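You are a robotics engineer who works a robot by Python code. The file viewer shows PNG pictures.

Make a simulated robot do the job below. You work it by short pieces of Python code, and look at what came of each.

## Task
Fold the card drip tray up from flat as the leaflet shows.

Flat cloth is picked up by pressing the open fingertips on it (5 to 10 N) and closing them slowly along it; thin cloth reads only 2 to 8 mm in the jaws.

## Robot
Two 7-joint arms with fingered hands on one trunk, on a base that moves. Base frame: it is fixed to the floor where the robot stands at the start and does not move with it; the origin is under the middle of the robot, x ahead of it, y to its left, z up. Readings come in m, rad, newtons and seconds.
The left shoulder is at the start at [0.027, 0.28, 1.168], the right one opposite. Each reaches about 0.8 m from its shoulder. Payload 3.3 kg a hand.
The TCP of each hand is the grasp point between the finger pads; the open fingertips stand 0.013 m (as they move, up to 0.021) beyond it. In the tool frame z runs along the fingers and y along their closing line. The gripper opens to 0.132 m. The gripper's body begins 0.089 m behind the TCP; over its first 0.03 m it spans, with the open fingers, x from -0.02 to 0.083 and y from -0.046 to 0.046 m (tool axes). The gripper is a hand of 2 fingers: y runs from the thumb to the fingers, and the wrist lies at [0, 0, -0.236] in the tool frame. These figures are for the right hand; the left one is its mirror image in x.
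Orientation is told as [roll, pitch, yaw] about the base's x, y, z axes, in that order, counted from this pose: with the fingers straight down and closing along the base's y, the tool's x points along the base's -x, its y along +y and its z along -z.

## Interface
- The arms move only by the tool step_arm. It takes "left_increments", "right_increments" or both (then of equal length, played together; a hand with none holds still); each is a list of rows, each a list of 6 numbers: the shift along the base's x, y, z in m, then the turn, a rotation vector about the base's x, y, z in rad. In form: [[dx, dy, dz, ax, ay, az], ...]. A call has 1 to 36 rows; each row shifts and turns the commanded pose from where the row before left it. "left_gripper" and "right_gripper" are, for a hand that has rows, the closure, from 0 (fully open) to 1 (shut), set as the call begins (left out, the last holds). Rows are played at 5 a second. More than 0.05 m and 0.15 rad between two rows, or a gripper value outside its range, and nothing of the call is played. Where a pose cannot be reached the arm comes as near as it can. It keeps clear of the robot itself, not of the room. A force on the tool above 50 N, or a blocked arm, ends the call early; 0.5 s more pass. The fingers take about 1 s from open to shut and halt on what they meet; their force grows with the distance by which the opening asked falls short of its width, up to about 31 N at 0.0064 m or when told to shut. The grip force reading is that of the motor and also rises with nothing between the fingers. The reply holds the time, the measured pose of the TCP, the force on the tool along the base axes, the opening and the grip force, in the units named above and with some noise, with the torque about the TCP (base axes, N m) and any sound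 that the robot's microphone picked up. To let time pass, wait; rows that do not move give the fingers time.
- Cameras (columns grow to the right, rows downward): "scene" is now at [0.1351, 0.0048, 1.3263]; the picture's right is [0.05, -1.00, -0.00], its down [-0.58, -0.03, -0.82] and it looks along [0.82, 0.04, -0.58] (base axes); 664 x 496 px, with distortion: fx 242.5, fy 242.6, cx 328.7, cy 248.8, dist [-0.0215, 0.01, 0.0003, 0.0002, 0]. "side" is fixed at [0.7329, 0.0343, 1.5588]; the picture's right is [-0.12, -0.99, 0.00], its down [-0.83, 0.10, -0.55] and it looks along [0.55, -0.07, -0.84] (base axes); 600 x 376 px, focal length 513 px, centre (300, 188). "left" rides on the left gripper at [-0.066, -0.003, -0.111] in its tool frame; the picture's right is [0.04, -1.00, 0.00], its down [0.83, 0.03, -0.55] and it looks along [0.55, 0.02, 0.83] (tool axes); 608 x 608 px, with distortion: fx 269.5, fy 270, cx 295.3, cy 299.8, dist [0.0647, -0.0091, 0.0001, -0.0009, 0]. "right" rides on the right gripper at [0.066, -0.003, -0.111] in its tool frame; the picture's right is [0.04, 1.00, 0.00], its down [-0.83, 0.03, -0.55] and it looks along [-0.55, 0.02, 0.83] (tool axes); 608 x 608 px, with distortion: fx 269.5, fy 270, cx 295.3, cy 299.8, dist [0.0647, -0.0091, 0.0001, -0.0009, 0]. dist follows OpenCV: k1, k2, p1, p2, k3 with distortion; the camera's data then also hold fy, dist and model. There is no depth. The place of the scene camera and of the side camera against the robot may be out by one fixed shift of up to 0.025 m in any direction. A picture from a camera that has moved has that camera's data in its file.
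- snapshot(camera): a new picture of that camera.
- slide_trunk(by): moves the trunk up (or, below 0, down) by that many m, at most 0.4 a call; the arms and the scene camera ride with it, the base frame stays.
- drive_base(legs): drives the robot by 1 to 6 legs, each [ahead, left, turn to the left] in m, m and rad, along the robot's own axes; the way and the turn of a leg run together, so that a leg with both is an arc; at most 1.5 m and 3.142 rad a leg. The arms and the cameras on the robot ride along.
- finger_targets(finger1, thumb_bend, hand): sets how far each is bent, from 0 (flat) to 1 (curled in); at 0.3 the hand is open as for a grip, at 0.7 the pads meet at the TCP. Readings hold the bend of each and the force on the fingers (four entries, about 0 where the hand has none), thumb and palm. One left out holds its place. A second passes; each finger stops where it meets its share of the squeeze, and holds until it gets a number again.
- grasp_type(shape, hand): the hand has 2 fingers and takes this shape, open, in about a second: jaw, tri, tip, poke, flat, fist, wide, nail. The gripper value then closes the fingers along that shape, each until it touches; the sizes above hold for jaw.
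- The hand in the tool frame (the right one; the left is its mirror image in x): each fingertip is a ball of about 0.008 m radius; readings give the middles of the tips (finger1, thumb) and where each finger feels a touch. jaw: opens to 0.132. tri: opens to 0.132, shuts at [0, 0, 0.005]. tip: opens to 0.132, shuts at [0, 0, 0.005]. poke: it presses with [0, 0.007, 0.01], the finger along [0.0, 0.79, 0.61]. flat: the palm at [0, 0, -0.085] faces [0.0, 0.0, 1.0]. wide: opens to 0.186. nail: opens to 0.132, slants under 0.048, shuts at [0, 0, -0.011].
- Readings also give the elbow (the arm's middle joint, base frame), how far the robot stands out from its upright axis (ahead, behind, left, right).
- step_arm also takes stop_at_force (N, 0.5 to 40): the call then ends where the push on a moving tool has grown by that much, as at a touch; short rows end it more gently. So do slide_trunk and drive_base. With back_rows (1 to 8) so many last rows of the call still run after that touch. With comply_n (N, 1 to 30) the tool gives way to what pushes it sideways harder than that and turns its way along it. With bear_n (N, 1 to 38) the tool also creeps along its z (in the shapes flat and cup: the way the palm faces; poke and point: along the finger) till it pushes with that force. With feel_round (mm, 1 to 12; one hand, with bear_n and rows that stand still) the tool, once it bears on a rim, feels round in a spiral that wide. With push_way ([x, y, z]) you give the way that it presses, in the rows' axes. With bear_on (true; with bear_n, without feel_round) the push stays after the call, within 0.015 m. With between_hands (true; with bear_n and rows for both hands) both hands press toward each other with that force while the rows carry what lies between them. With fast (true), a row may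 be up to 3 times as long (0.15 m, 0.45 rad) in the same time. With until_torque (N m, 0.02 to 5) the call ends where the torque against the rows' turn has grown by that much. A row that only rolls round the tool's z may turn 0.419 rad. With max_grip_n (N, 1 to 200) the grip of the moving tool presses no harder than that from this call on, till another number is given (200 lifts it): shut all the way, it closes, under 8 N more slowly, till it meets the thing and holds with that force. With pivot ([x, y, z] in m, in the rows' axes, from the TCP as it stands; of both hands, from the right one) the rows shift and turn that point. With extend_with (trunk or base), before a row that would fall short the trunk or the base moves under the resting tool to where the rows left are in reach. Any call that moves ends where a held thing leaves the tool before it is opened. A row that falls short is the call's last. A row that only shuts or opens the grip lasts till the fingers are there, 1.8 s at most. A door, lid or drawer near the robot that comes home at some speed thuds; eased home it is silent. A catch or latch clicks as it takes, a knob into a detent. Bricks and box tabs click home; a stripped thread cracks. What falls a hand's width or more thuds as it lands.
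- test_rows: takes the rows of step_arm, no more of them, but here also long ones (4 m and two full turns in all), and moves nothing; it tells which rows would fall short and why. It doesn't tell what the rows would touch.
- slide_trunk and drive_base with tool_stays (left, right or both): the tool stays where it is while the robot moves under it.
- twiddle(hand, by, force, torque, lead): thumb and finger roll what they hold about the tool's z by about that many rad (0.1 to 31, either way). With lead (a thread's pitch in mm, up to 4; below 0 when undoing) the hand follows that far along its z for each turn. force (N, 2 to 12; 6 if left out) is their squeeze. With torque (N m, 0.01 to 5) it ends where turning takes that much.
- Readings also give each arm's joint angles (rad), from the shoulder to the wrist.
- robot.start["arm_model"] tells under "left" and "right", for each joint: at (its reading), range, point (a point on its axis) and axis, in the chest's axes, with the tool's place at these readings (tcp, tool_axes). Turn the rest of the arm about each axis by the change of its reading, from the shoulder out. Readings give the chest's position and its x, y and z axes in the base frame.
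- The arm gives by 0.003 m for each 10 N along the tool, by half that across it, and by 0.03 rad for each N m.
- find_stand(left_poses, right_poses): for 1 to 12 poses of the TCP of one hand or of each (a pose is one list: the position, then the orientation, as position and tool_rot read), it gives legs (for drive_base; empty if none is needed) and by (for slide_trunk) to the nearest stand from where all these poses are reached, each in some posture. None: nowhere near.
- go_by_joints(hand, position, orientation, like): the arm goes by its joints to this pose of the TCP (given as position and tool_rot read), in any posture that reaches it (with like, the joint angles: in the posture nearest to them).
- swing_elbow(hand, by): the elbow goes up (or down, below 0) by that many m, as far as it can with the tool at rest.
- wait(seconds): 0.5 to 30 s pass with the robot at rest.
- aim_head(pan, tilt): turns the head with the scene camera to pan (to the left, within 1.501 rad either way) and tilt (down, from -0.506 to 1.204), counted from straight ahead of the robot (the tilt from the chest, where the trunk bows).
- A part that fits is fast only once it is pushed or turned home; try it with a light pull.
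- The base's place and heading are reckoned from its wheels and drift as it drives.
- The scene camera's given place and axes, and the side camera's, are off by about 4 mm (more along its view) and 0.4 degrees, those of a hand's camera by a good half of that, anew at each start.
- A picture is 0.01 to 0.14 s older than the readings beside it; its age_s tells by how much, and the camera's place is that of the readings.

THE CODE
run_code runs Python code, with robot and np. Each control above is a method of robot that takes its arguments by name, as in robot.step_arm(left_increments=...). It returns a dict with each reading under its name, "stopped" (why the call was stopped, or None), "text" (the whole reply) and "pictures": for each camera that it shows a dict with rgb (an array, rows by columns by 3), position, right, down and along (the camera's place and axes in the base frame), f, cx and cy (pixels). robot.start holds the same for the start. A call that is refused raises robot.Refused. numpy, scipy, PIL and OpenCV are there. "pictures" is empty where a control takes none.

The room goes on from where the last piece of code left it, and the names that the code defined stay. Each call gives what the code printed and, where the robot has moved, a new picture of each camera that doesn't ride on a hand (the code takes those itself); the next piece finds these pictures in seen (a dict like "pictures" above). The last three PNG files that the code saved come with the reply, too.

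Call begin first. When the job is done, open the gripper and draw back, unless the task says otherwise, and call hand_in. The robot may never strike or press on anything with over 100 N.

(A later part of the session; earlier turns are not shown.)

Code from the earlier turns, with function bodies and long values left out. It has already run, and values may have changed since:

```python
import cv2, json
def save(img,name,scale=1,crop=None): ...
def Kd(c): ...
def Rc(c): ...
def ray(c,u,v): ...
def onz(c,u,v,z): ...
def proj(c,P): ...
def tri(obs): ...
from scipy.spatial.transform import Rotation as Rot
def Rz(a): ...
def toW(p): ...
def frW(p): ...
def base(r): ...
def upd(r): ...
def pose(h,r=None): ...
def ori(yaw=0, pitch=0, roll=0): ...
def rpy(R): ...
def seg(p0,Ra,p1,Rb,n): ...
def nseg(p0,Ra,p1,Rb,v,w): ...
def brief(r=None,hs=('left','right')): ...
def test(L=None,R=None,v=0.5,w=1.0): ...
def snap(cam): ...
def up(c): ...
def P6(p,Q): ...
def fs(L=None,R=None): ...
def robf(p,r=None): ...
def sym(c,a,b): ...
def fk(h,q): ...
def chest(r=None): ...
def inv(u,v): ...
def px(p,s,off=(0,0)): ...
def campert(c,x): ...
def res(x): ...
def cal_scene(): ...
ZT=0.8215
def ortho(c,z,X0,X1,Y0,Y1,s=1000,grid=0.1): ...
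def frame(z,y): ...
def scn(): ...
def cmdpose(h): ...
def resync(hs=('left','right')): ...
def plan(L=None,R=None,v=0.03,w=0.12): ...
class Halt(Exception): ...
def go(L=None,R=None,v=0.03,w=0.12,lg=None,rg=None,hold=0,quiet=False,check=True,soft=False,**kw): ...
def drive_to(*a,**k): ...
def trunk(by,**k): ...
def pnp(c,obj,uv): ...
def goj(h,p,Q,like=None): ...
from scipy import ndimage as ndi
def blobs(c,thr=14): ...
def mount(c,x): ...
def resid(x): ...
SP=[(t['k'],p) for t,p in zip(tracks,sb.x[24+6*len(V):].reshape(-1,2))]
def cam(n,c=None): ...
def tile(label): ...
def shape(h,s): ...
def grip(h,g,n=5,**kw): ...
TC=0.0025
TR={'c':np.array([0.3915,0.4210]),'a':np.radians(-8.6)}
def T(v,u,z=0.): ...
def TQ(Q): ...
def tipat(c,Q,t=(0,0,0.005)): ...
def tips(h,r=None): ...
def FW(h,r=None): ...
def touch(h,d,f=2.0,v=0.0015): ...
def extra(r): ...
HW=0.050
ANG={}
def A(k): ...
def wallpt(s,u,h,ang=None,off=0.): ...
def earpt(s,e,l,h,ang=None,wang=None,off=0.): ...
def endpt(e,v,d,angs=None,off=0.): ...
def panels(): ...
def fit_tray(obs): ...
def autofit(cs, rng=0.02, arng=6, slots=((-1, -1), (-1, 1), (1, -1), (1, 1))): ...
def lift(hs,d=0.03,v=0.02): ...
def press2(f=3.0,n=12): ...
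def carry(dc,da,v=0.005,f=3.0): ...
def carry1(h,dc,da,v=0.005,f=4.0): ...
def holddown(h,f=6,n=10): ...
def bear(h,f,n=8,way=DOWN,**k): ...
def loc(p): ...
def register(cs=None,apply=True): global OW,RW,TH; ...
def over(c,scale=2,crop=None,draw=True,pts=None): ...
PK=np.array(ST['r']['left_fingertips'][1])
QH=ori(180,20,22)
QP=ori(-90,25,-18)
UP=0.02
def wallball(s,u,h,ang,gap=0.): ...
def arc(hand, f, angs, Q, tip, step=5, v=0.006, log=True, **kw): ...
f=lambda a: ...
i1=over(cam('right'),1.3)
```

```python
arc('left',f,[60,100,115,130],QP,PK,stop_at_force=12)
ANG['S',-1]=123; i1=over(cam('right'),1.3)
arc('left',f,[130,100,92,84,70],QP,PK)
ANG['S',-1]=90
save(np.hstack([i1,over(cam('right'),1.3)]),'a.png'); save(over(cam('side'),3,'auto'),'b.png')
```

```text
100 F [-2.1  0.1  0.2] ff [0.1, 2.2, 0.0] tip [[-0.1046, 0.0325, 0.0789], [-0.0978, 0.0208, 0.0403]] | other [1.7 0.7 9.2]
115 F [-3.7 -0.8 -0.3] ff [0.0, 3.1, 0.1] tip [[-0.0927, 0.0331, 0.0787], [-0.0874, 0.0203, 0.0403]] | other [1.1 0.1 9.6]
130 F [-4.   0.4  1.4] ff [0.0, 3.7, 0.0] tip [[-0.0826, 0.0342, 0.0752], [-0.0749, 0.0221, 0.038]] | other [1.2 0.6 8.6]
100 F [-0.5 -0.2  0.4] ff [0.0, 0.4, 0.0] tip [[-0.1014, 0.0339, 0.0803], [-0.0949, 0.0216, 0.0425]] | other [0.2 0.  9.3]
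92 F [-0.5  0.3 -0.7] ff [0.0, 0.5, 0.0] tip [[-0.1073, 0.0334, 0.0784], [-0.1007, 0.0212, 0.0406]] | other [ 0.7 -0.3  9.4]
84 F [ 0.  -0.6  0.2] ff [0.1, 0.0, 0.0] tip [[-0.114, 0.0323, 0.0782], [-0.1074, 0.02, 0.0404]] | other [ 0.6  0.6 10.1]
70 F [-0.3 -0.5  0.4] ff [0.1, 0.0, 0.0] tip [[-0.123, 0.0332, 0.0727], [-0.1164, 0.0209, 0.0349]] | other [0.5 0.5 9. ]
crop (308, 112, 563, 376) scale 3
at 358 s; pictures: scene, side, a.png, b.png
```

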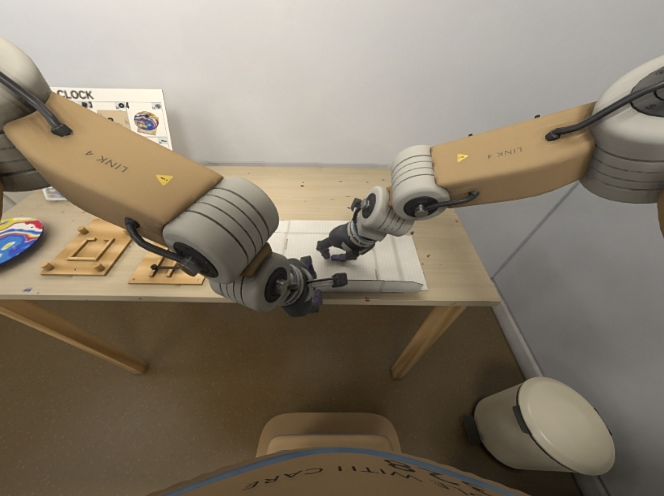

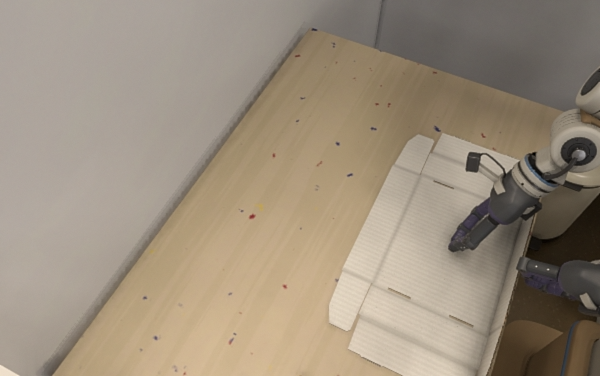

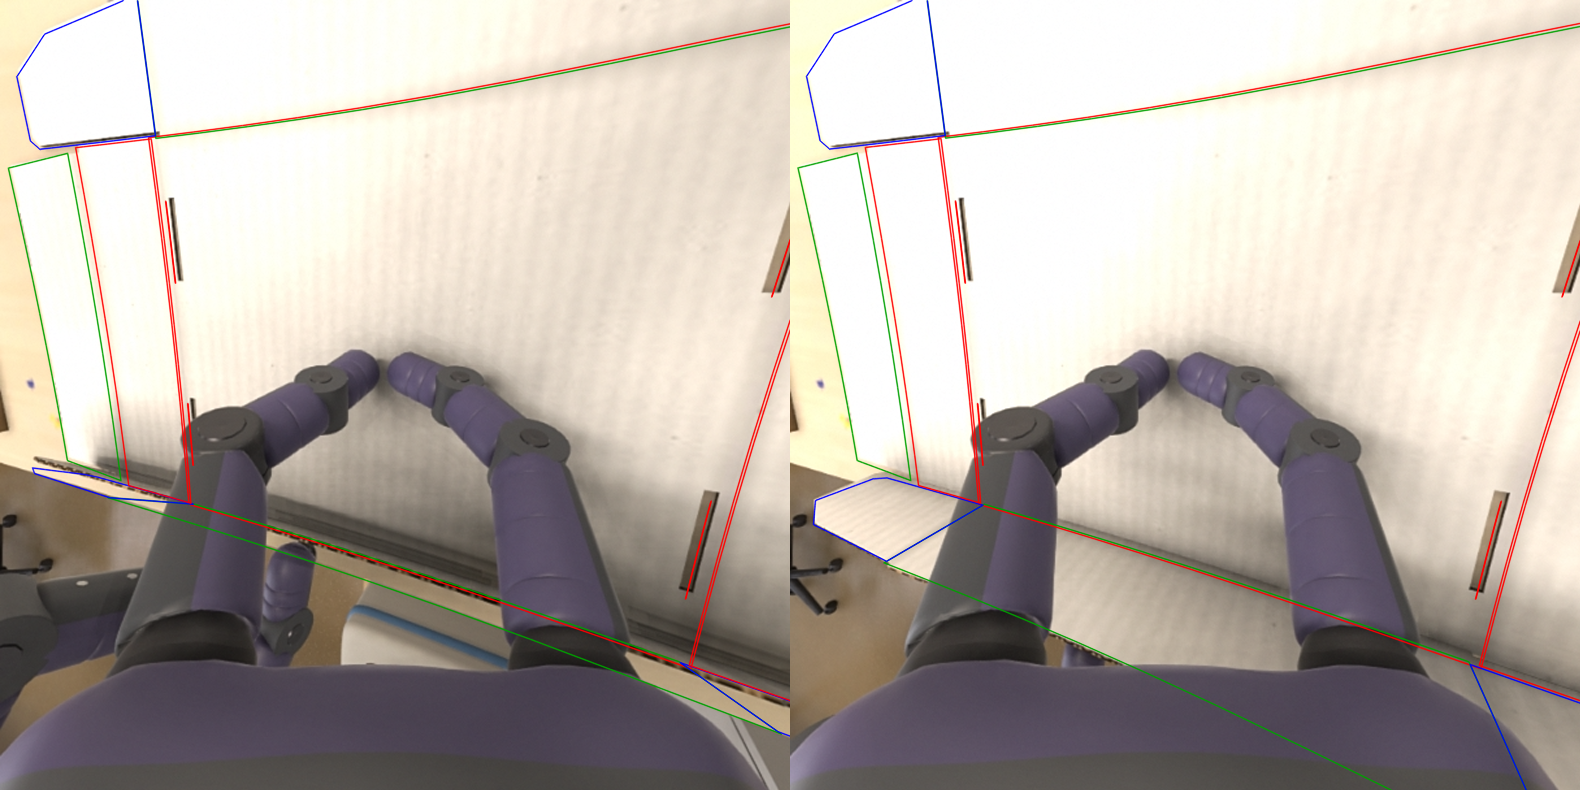

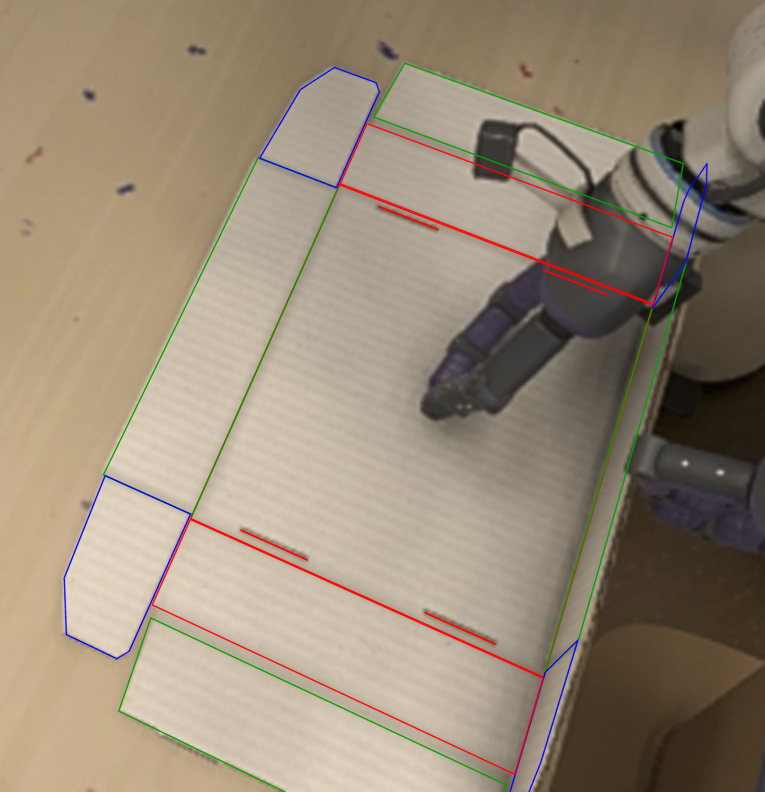

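```python
arc('left',f,[70,120,135],QP,PK,stop_at_force=12)
arc('left',f,[135,100,75],QP,PK,log=False)
go(L=[tipat(T(-0.15,UP,0.05),QP,PK),tipat(T(-0.14,0.12,0.14),QP,PK)],quiet=True)
resync(('right',)); lift(('right',),0.09)
D=cam('side');S=cam('scene'); autofit([D,S],0.004,1.5)
save(over(cam('right'),1.5),'a.png'); save(over(D,3,'auto'),'b.png')
```

```text
120 F [-2.7 -1.  -0.1] ff [0.0, 2.3, 0.1] tip [[-0.0873, 0.0335, 0.0794], [-0.0808, 0.0213, 0.0415]] | other [0.5 1.3 9.3]
135 F [-3.1  1.3  1. ] ff [0.0, 3.3, 0.0] tip [[-0.0785, 0.0336, 0.0747], [-0.0714, 0.022, 0.0387]] | other [-0.5  1.2  8.4]
  !! off right [-0.0021  0.0001 -0.0052] 0.007
tray [0.101  0.3986] -0.1 score 1753
crop (308, 112, 562, 376) scale 3
at 371 s; pictures: scene, side, a.png, b.png
```

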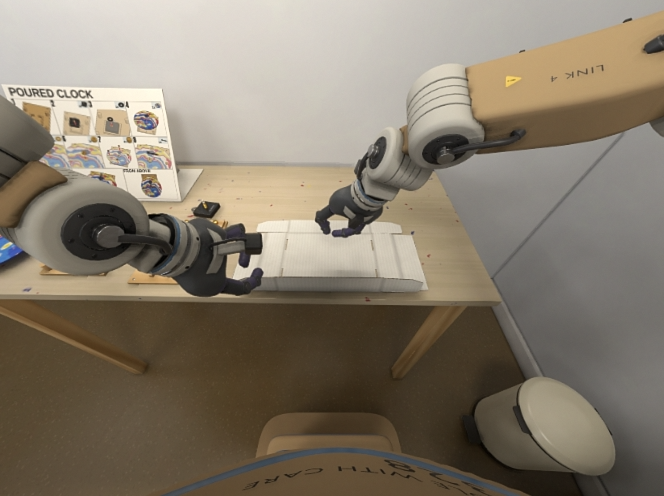

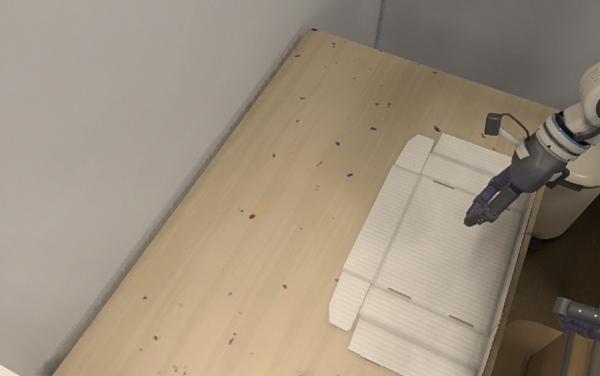

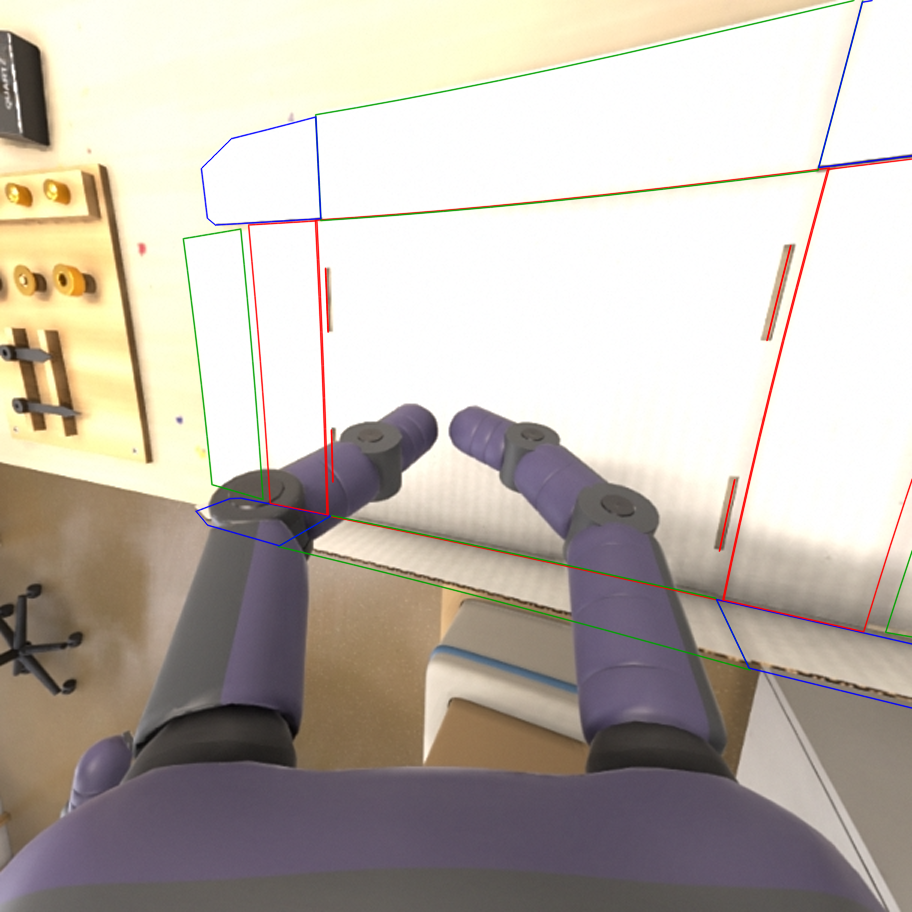

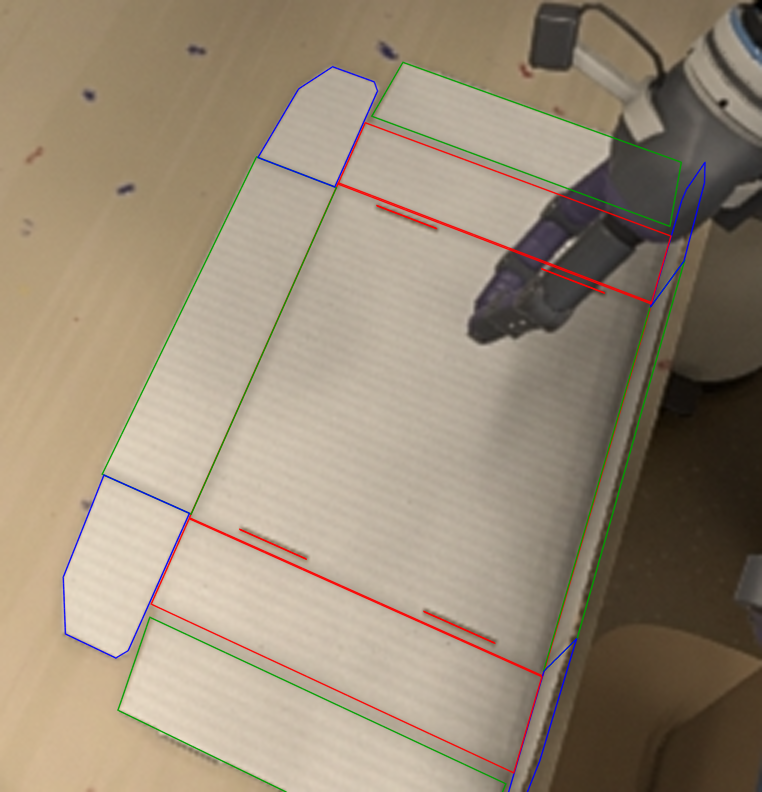

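```python
def edge_angle(c,fpts,angs,show=True):
    g=cv2.cvtColor(c['rgb'],cv2.COLOR_RGB2GRAY); bh=cv2.morphologyEx(g,cv2.MORPH_BLACKHAT,np.ones((9,9),np.uint8)).astype('f')
    sc=[]
    for a in angs:
        uv=proj(c,frW(np.array([T(*q) for q in fpts(a)]))); sc.append(np.minimum(ndi.map_coordinates(bh,[uv[:,1],uv[:,0]],order=1),80).mean())
    sc=ndi.gaussian_filter1d(np.array(sc),1); i=np.argmax(sc); return float(angs[i]),round(float(sc[i]),1),round(float(np.median(sc)),1)
def wall_angle(c,s,angs=np.arange(50,125,1.)): return edge_angle(c,lambda a:[wallpt(s,u,HW,a) for u in np.linspace(-0.11,0.11,80)],angs)
print(wall_angle(cam('right'),-1),wall_angle(cam('side'),-1))
go(L=([0.02,0.58,0.98],ori(-30,5)),R=[([0.08,0.2,1.0],ori(90,10,10)),([0.0,0.03,1.02],ori(20,5,0))],check=True) if False else None
go(R=[([0.08,0.2,1.0],ori(90,10,10)),([0.0,0.05,1.02],ori(20,5,0))],quiet=True)
go(L=[([0.02,0.58,0.98],ori(-20,5)),([0.0,0.55,0.98],ori(90,0))],quiet=True,w=0.14)
shape('left','jaw')
trunk(0.04)
drive_to(-0.28,0.29,0.); register([cam('scene')]); brief()
D=cam('side');S=cam('scene'); autofit([S],0.008,1.5)
```

```text
(93.0, 26.5, 2.6) (104.0, 27.9, 2.6)
  !! off right [ 0.0006  0.     -0.0046] 0.004
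  !! off left [-0.0033 -0.0028  0.0001] 0.006
base (array([-0.2815,  0.2897]), np.float64(0.002465649029778194)) None
register n 4 shift [0.0001 0.002 ] deg 0.03 rms 0.0005
 l p[0.1101 0.4485 1.0209] z[-0.01  0.   -1.  ] y[-1.   -0.    0.01] F[-0.4  0.3 -0.6] op0.1308 gf0.1 ff[0.0, 0.1, 0.1, 0.1] el[-0.    0.63  1.33]
 r p[ 0.1104 -0.0492  1.0568] z[ 0.08  0.   -1.  ] y[-0.34  0.94 -0.02] F[-0.6  1.5  0.3] op0.0019 gf0.1 ff[0.1, 0.0, 0.1, 0.0] el[-0.09 -0.18  1.34]
 t 387.7 stopped None {}
tray [0.1002 0.3985] -0.1 score 842
at 388 s; pictures: scene, side
```

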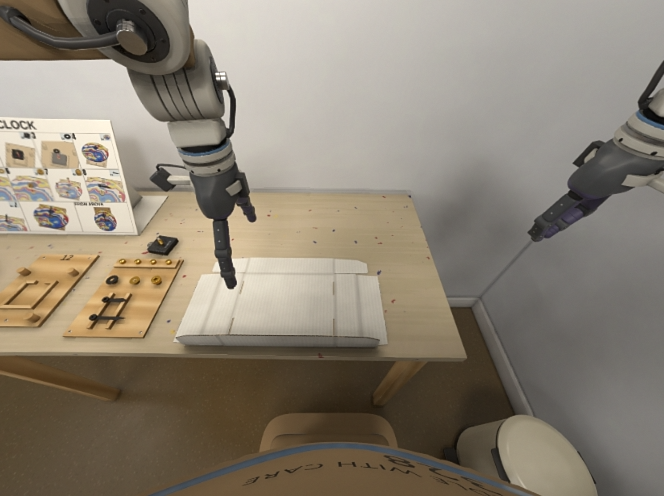

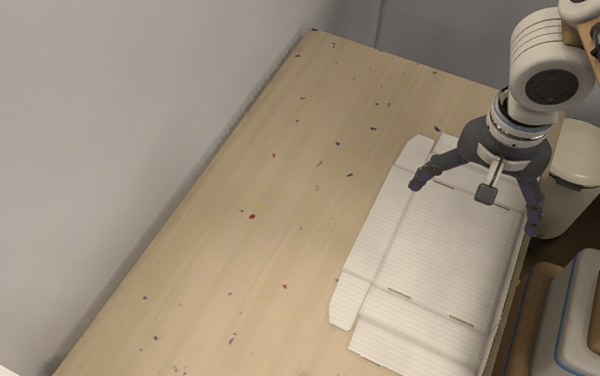

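```python
ANG['S',-1]=93
QW=TQ(ori(90,0)); gpt=T(*wallpt(-1,0,0.028))
go(L=[tipat(gpt+[0,0,0.07],QW),tipat(gpt,QW)],lg=0.55,v=0.015,hold=2)
c=cam('left'); print(wall_angle(c,-1)); save(over(c,1.5),'a.png')
c0=np.r_[TR['c'],0]
path=[tipat(gpt+[0,0,0.06],QW)]+[tipat(np.array([0.13,0.37,0])+Rz(-a)@(gpt-c0)+[0,0,0.06],Rz(-a)@QW) for a in np.radians([30,60,90,120,150])]+[tipat(np.array([0.10,0.36,0])+Rz(-np.pi)@(gpt-c0)+[0,0,0.06],Rz(-np.pi)@QW)]
test(L=path)
```

```text
l p[0.0076 0.3985 0.8553] z[ 0.    0.01 -1.  ] y[-1. -0. -0.] F[ 0.7 -0.5  0.8] op0.0591 gf0.1 ff[0.1, 0.0, 0.0, 0.0] el[0.03 0.58 1.25]
 t 391.3 stopped None {}
(94.0, 40.4, 3.0)
left hand would fall short: row 7 (row 7: joint 3, 7 at its end (1 is at the shoulder); short by 0.015 m and 0.14 rad; another posture of the arm reaches the last pose; with extend_with the robot looks for a place from which the rows are in reach)
left fingertips at the last pose, as now bent (base frame): [[1.163, -0.165, 0.91], [1.121, -0.228, 0.912]]
at 391 s; pictures: scene, side, a.png
```

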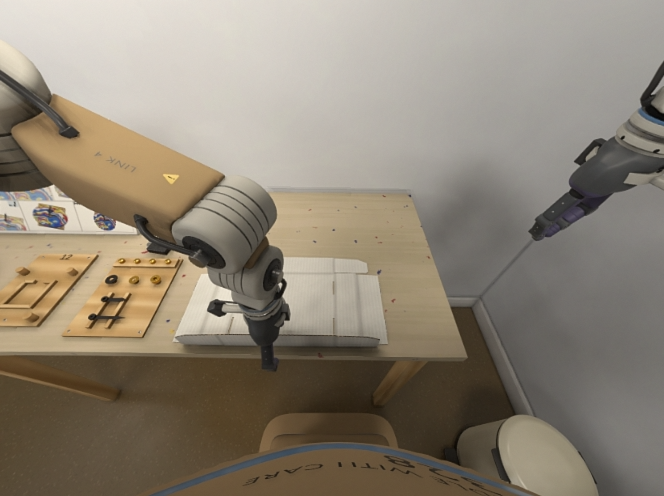

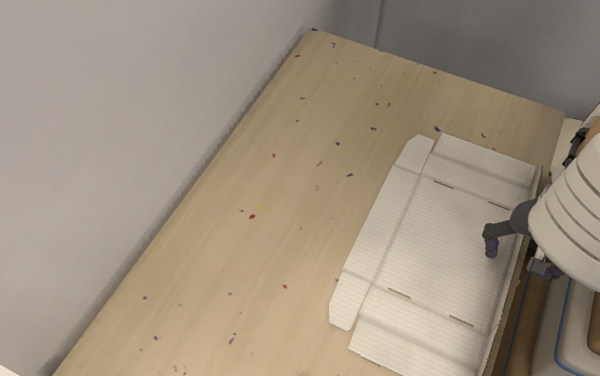

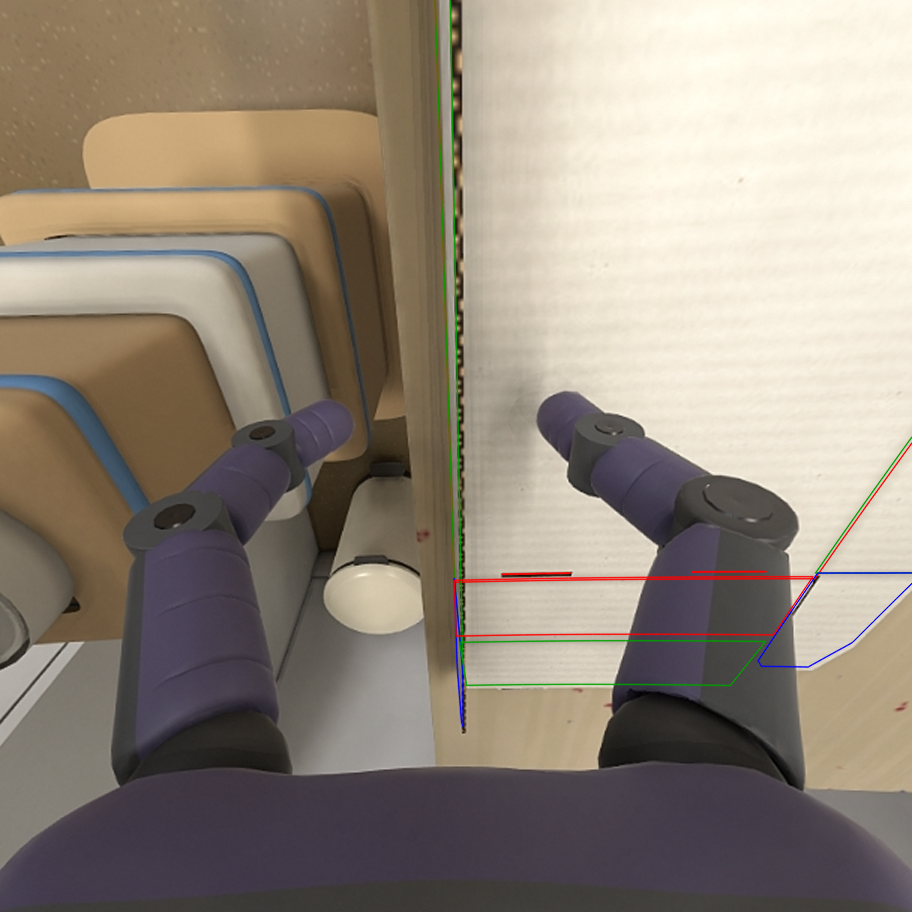

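```python
go(L=tipat(gpt+[0.001,0,0],QW),lg=0.9,hold=4,quiet=True)
r=go(L=(None,None),lg=1.0,hold=6,max_grip_n=16,check=False)
Qt=Rot.from_euler('y',-8,degrees=True).as_matrix()@QW
r=go(L=tipat(gpt+[0,0,0.055],Qt),v=0.008,hold=3)
print(r['left_moment']); save(cam('left'),'a.png',1.3)
```

```text
l p[0.0098 0.3989 0.8553] z[ 0.  0. -1.] y[-1. -0. -0.] F[0.6 0.3 0.2] op0.0012 gf16.0 ff[13.0, 0.0, 12.8, 0.0] el[0.03 0.58 1.25]
 t 394.4 stopped None {'left_touch': [[-0.0006, 0.0001, 0.0044], [-0.0005, -0.0013, 0.0036]]}
 l p[0.0081 0.3977 0.9107] z[ 0.14  0.01 -0.99] y[-0.99 -0.   -0.14] F[ 0.2  0.1 -1.5] op0.0012 gf15.6 ff[13.2, 0.0, 13.3, 0.1] el[0.01 0.57 1.3 ]
 t 396.5 stopped None {'left_touch': [[0.0003, 0.0006, 0.0034], [0.0003, -0.0009, 0.0026]]}
[-0.05, 0.01, 0.02]
at 397 s; pictures: scene, side, a.png
```

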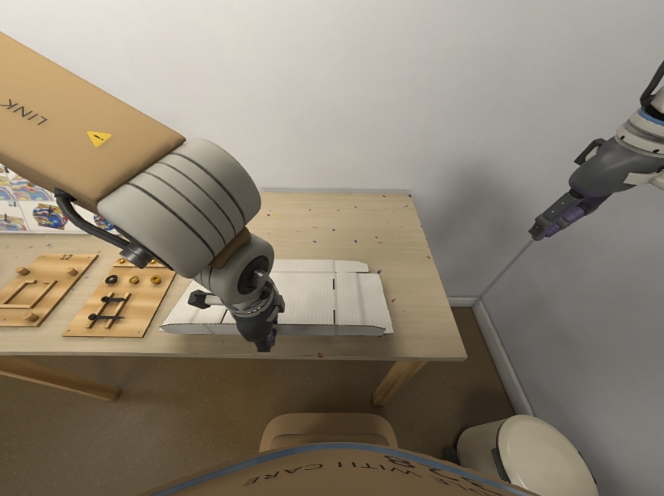

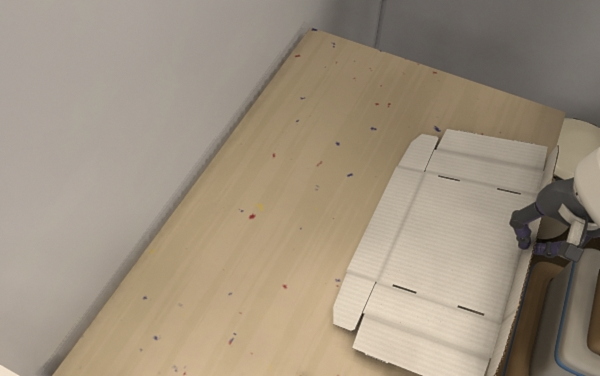

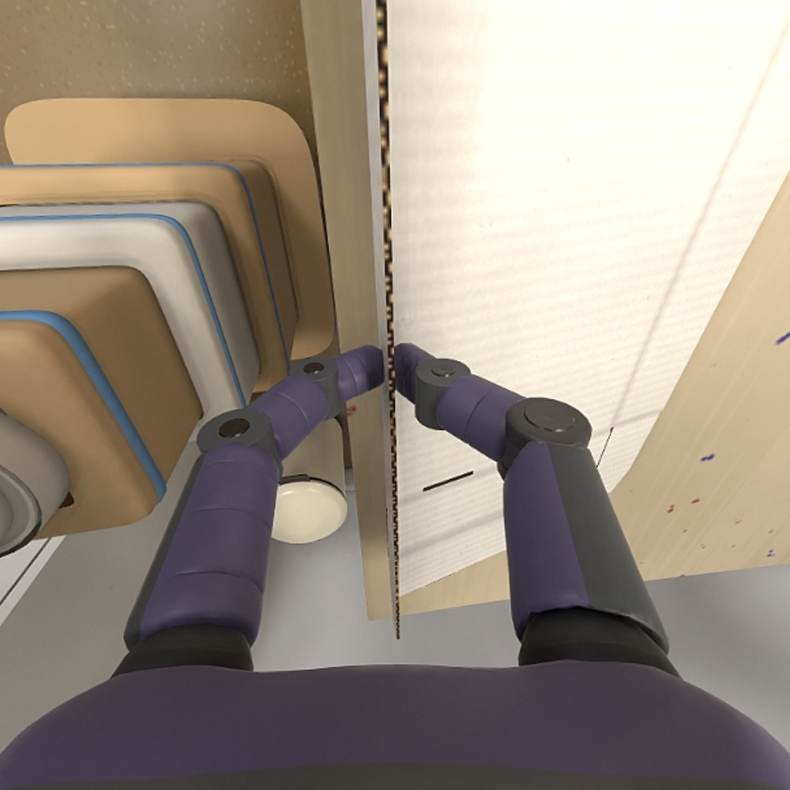

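```python
Qt=Rot.from_euler('y',-18,degrees=True).as_matrix()@QW
r=go(L=tipat(gpt+[0.02,-0.01,0.06],Qt),v=0.008,hold=3)
D=cam('side'); save(over(D,3,(300,100,600,376),draw=False),'a.png')
```

```text
l p[0.0279 0.3892 0.9159] z[ 0.31  0.   -0.95] y[-0.95 -0.   -0.31] F[0.3 0.8 0.7] op0.0012 gf16.4 ff[13.6, 0.0, 13.4, 0.0] el[0.01 0.54 1.31]
 t 397.8 stopped None {'left_touch': [[-0.0007, 0.0012, 0.005], [-0.0002, -0.0012, 0.0031]]}
at 398 s; pictures: scene, side, a.png
```

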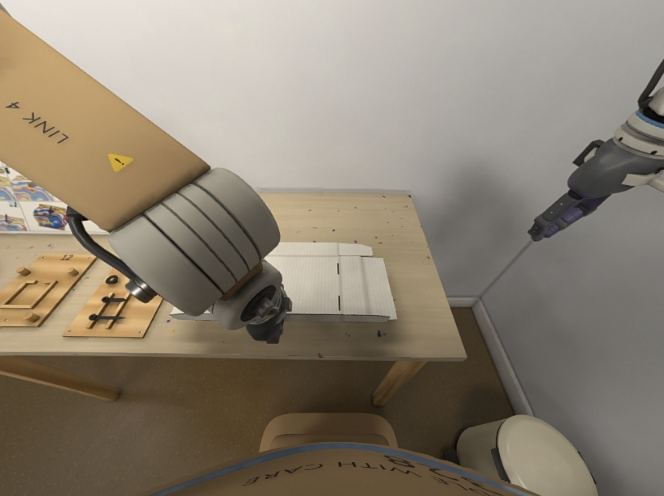

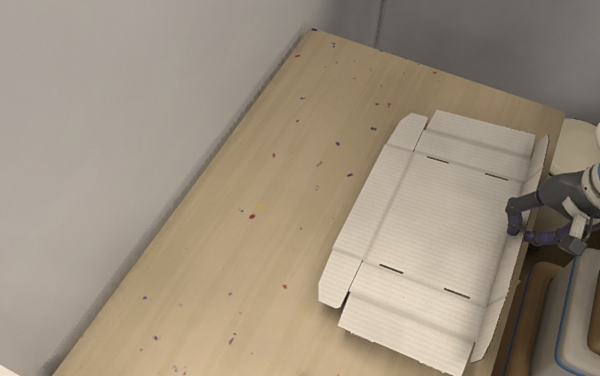

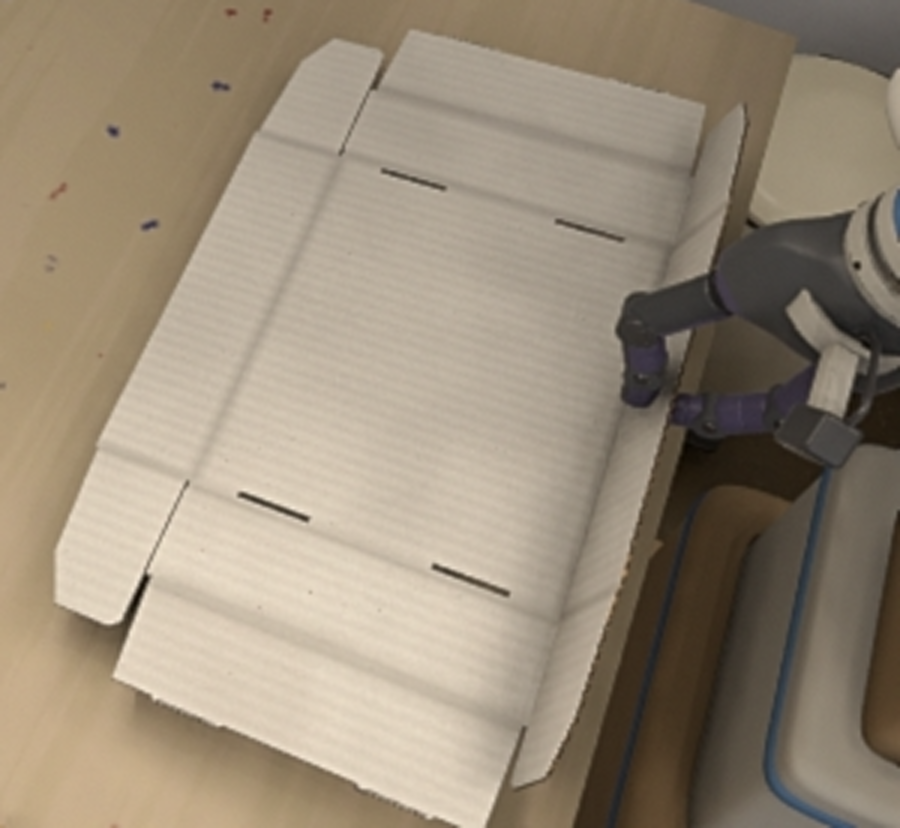

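```python
def rotpath(cend,tot,lift_=0.10,tilt_end=2):
    P=[]
    for k in range(1,7):
        a=np.radians(tot)*k/6; t=18+(tilt_end-18)*min(1,k/5); lz=0.06+(lift_-0.06)*min(1,k/4)
        c=np.array([0.125,0.385,0])+(np.array(cend+[0])-[0.125,0.385,0])*k/6
        P.append(tipat(c+Rz(-a)@(gpt-c0)+[0,0,lz],Rz(-a)@Rot.from_euler('y',-t,degrees=True).as_matrix()@QW))
    return P
for cend,tot in [([0.10,0.33],180),([0.10,0.30],180),([0.10,0.36],170),([0.10,0.36],160),([0.10,0.40],160)]:
    rows,_=plan(rotpath(cend,tot),None,0.05,0.15); t=robot.test_rows(left_increments=rows['left']); print(cend,tot,t['text'].split('\n')[0])
```

```text
[0.1, 0.33] 180 left hand would fall short: row 23, 24 (row 23: the arm would meet the robot's body; short by 0.01 m and 0.105 rad; no clear posture reaches the last pose from here; it does with the base 0.0 m ahead and -0.1 to the left; it does with the tool turned by [0.209, -0.14, 0.0] rad about the base axes; with extend_with the robot looks for a place from which the rows are in reach)
[0.1, 0.3] 180 left hand would fall short: row 22, 23, 24 (row 22: the arm would meet the robot's body; short by 0.015 m and 0.122 rad; no clear posture reaches the last pose from here; it does with the base 0.1 m ahead and 0.0 to the left; it does with the tool turned by [0.209, -0.14, 0.0] rad about the base axes; with extend_with the robot looks for a place from which the rows are in reach)
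[0.1, 0.36] 170 every row is in reach
[0.1, 0.36] 160 every row is in reach
[0.1, 0.4] 160 every row is in reach
at 398 s; pictures: scene, side
```

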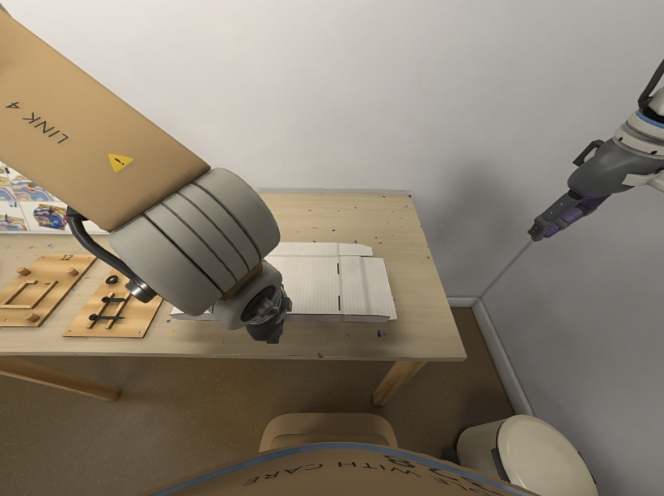

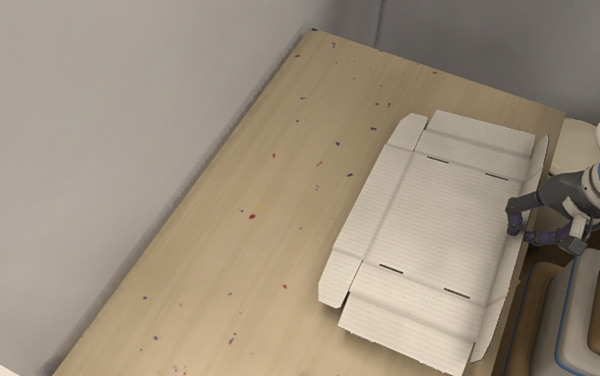

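```python
P=rotpath([0.10,0.40],168)
go(L=P[:3],v=0.015,w=0.07,hold=1)
save(cam('scene'),'a.png',1.3)
go(L=P[3:],v=0.015,w=0.07,hold=2)
```

```text
l p[0.1016 0.4849 0.9458] z[ 0.01 -0.15 -0.99] y[-0.1   0.98 -0.15] F[ 0.4 -0.7  0.2] op0.0012 gf16.0 ff[13.6, 0.1, 13.3, 0.0] el[-0.02  0.7   1.3 ]
 t 403.1 stopped None {'left_touch': [[-0.0005, 0.0008, 0.0049], [0.0, -0.0014, 0.0033]]}
 l p[0.1874 0.4182 0.9551] z[-0.04 -0.01 -1.  ] y[ 0.98  0.21 -0.04] F[ 0.6  0.3 -1. ] op0.0012 gf16.4 ff[13.4, 0.0, 13.5, 0.1] el[-0.    0.53  1.33]
 t 408.2 stopped None {'left_touch': [[-0.0004, 0.0015, 0.0049], [0.0002, -0.0007, 0.0031]]}
at 408 s; pictures: scene, side, a.png
```

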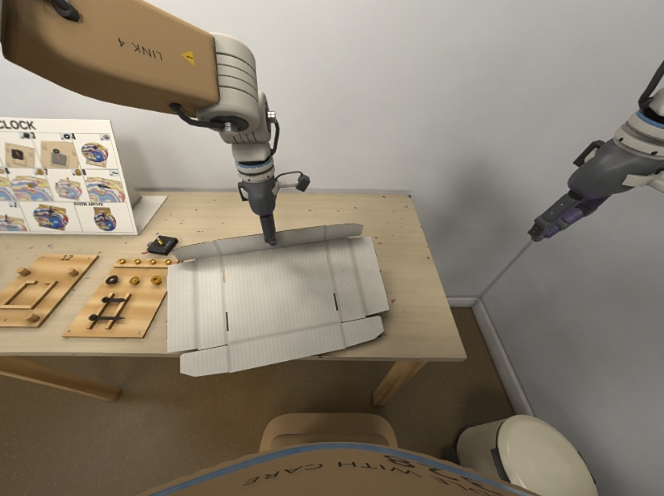

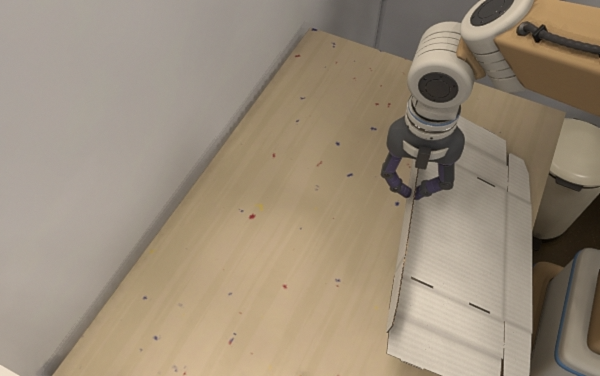

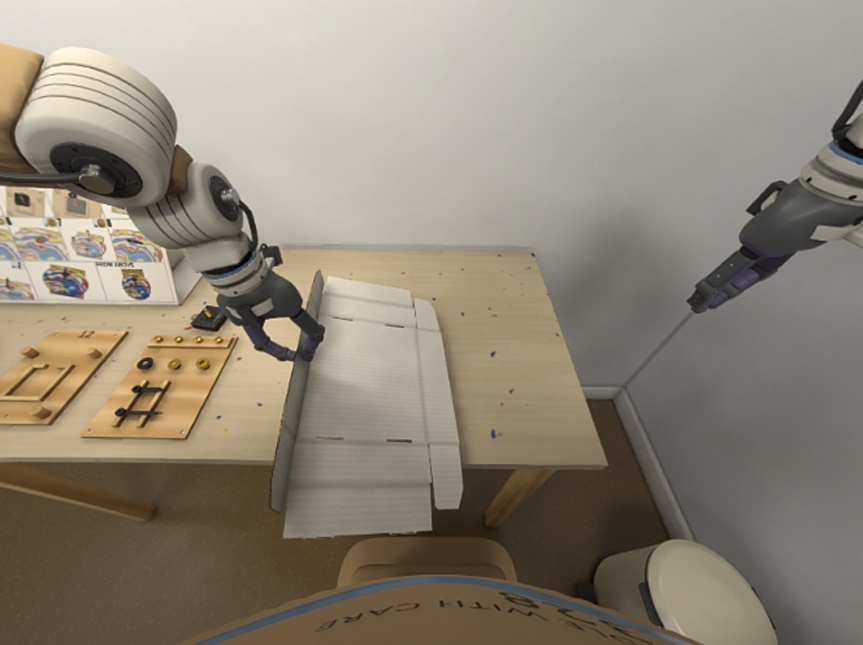

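```python
drive_to(-0.28,0.32,np.radians(-12)); register(); brief(None,('left',))
p,Q=cmdpose('left'); yaw=np.degrees(np.arctan2(Q[1,1],Q[0,1])); print('yaw of y',yaw)
Qd=ori(-90+max(yaw,0),0) if yaw>0 else ori(-90,0)
go(L=tipat([0.192,p[1],ZT+0.10],Qd),v=0.008,hold=1)
go(L=tipat([0.192,p[1],ZT+0.04],Qd),v=0.006,hold=2)
r=go(L=tipat([0.192,p[1],ZT+0.0275],Qd),v=0.002,stop_at_force=3,hold=2)
```

```text
base (array([-0.2752,  0.3192]), np.float64(-0.20404071468167362)) None
register failed 2
 l p[0.2063 0.349  0.9553] z[-0.04 -0.   -1.  ] y[ 1.   -0.   -0.04] F[-0.  -0.5 -0.6] op0.0007 gf16.1 ff[13.8, 0.0, 13.8, 0.1] el[0.05 0.49 1.33]
 t 410.7 stopped None {'left_touch': [[-0.0002, 0.001, 0.0048], [-0.0003, -0.0003, 0.0031]]}
yaw of y -0.19242458780055863
 l p[0.1915 0.3499 0.9276] z[-0.01 -0.   -1.  ] y[ 1.   -0.   -0.01] F[-0.6 -0.9 -1.2] op0.0004 gf16.2 ff[13.6, 0.0, 13.6, 0.1] el[0.05 0.5  1.33]
 t 412.2 stopped None {'left_touch': [[-0.0005, 0.0011, 0.0046], [-0.0002, -0.0007, 0.0032]]}
 l p[0.1917 0.3466 0.8661] z[ 0. -0. -1.] y[ 1. -0.  0.] F[-0.1  0.2  0. ] op0.0002 gf16.3 ff[13.6, 0.0, 13.5, 0.1] el[0.06 0.49 1.29]
 t 414.7 stopped None {'left_touch': [[0.0002, 0.0013, 0.0037], [-0.0003, -0.0009, 0.0038]]}
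 l p[0.1906 0.3497 0.854 ] z[ 0. -0. -1.] y[ 1. -0.  0.] F[ 0.1 -0.9  0.2] op0.0001 gf15.8 ff[13.5, 0.1, 13.6, 0.0] el[0.07 0.49 1.28]
 t 416.7 stopped None {'left_touch': [[-0.0005, 0.0008, 0.004], [-0.0007, -0.0003, 0.0043]]}
at 417 s; pictures: scene, side
```

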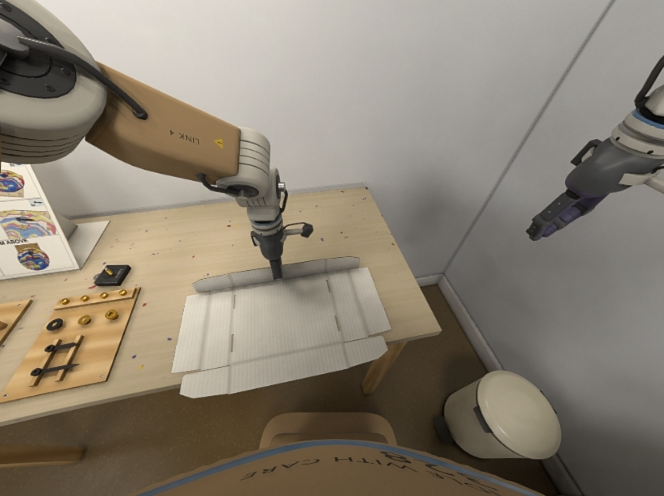

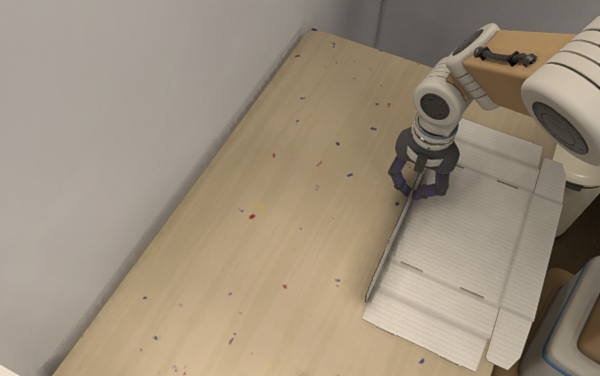

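```python
go(L=(None,None),lg=0.6,hold=4,quiet=True,check=False)
TR['c']=np.array([0.099,0.349]);TR['a']=0.; ANG.clear(); ANG['S',1]=93
c=cam('left'); autofit([c],0.008,3); print(wall_angle(c,1)); save(over(c,1.3),'a.png')
lift(('left',),0.08)
go(L=([0.12,0.50,0.96],ori(-70,15,-10)),quiet=True)
drive_to(-0.39,0.34,0.); trunk(-0.04)
def refresh_spots(c):
    n=0
    for k,u,v,p,w in blobs(c,11):
        if not any(np.linalg.norm(p[:2]-q)<0.006 for _,q in SP) and abs(loc(p)[0])>0.16: SP.append((k,p[:2])); n+=1
    print('added',n)
refresh_spots(cam('side'))
_blobs=blobs
def blobs(c,thr=10): return _blobs(c,thr)
register(); brief()
S=cam('scene'); autofit([S],0.012,3); save(over(S,4,'auto'),'b.png')
```

```text
tray [0.1044 0.3423] 4.01 score 610
(92.0, 13.8, 1.9)
base (array([-0.3917,  0.3427]), np.float64(0.0019592853183263426)) None
added 10
register n 7 shift [0.001  0.0009] deg 0.12 rms 0.0011
 l p[-0.0426  0.5973  0.9183] z[ 0.29 -0.11 -0.95] y[0.81 0.55 0.18] F[ 0.1  0.6 -0.1] op0.0535 gf0.0 ff[0.0, 0.0, 0.0, 0.0] el[-0.16  0.82  1.21]
 r p[-0.0047 -0.0012  1.0153] z[ 0.09  0.   -1.  ] y[-0.34  0.94 -0.03] F[0.1 0.6 0.3] op0.0019 gf0.2 ff[0.0, 0.0, 0.1, 0.0] el[-0.2  -0.13  1.31]
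 t 426.6 stopped None {}
tray [0.0989 0.348 ] 0.08 score 888
crop (208, 198, 447, 331) scale 4
at 427 s; pictures: scene, side, a.png, b.png
```

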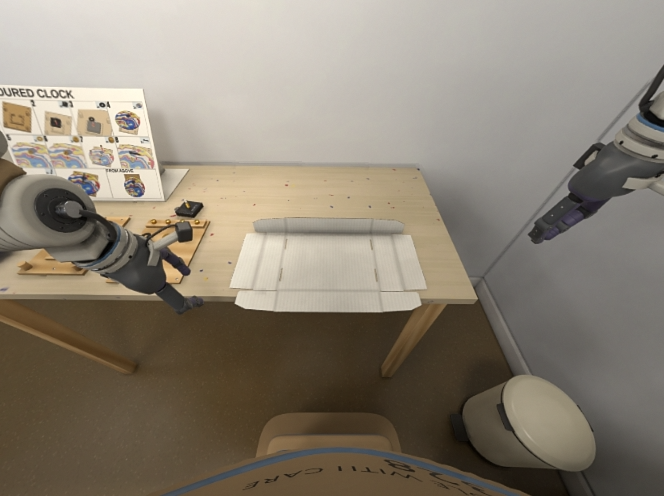

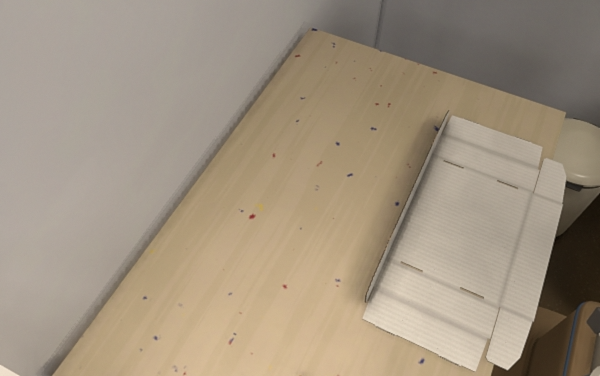

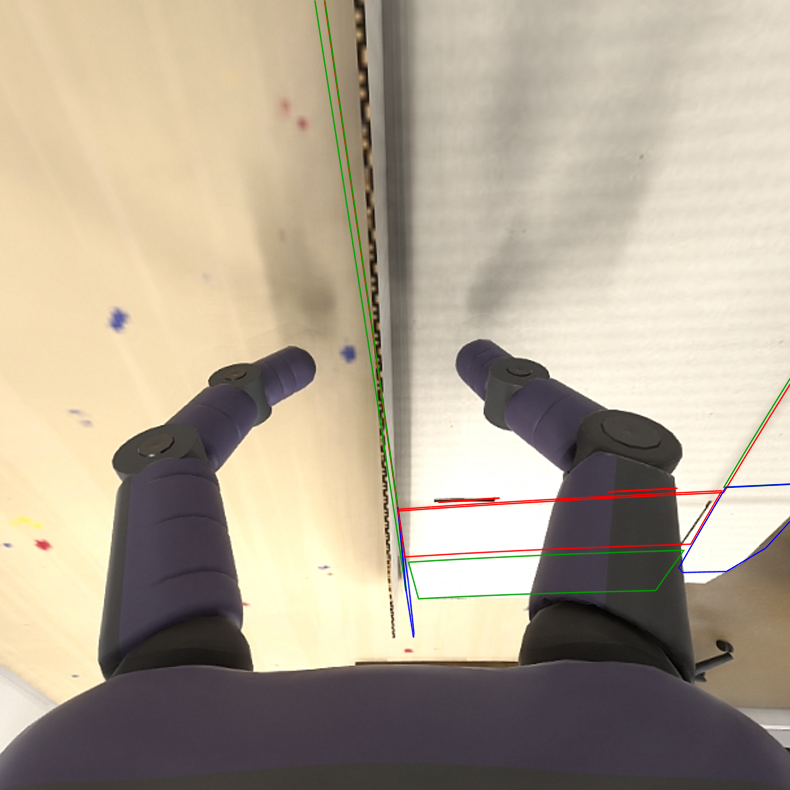

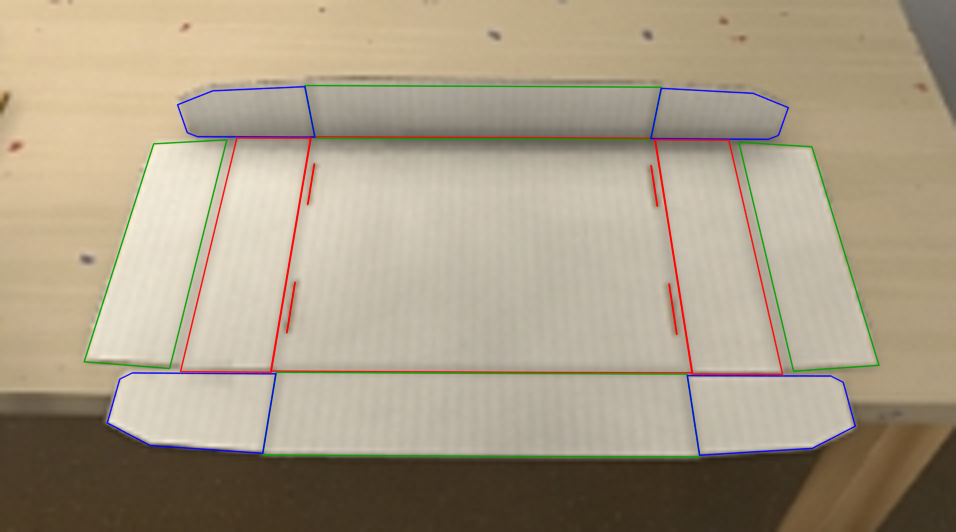

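```python
print(wall_angle(cam('side'),1),wall_angle(S,1))
shape('left','poke')
go(L=[([-0.05,0.52,0.93],ori(-60,20,-12)),tipat(T(-0.18,0.04,0.06),QP,PK)],R=[([0.08,0.16,0.98],ori(90,15,10)),tipat(T(0.0,-0.03,0.10),QH)],hold=1,w=0.14,quiet=True)
go(R=tipat(T(0.0,-0.005,0.018),QH),v=0.015,quiet=True)
holddown('right',10,10)
go(L=[tipat(T(-0.18,UP,-0.016),QP,PK),tipat(T(-0.133,UP,-0.016),QP,PK)],v=0.015,hold=1)
print(loc(tips('left')))
save(np.hstack([over(cam('left'),1.3),over(cam('right'),1.3)]),'a.png')
```

```text
(98.0, 45.5, 2.7) (87.0, 17.4, 2.1)
 r p[0.0989 0.3401 0.837 ] z[ 0.35  0.35 -0.87] y[ 0.   -0.93 -0.37] F[-1.1 -2.8 13.2] op0.0015 gf0.0 ff[12.7, 0.0, 0.0, 0.0] el[-0.07  0.08  1.21]
 t 437.1 stopped None {'right_touch': [[-0.0047, 0.0048, 0.0136], None]}
 l p[-0.0369  0.3725  0.809 ] z[ 0.42 -0.28 -0.86] y[0.91 0.13 0.4 ] F[ 0.5  0.2 -0.1] op0.0 gf0.1 ff[0.0, 0.1, 0.1, 0.0] el[-0.08  0.61  1.17]
 t 440.1 stopped None {'right_touch': [[-0.0048, 0.0087, 0.0144], None]}
[[-0.1398  0.0354  0.0209]
 [-0.134   0.023  -0.0173]]
at 440 s; pictures: scene, side, a.png
```

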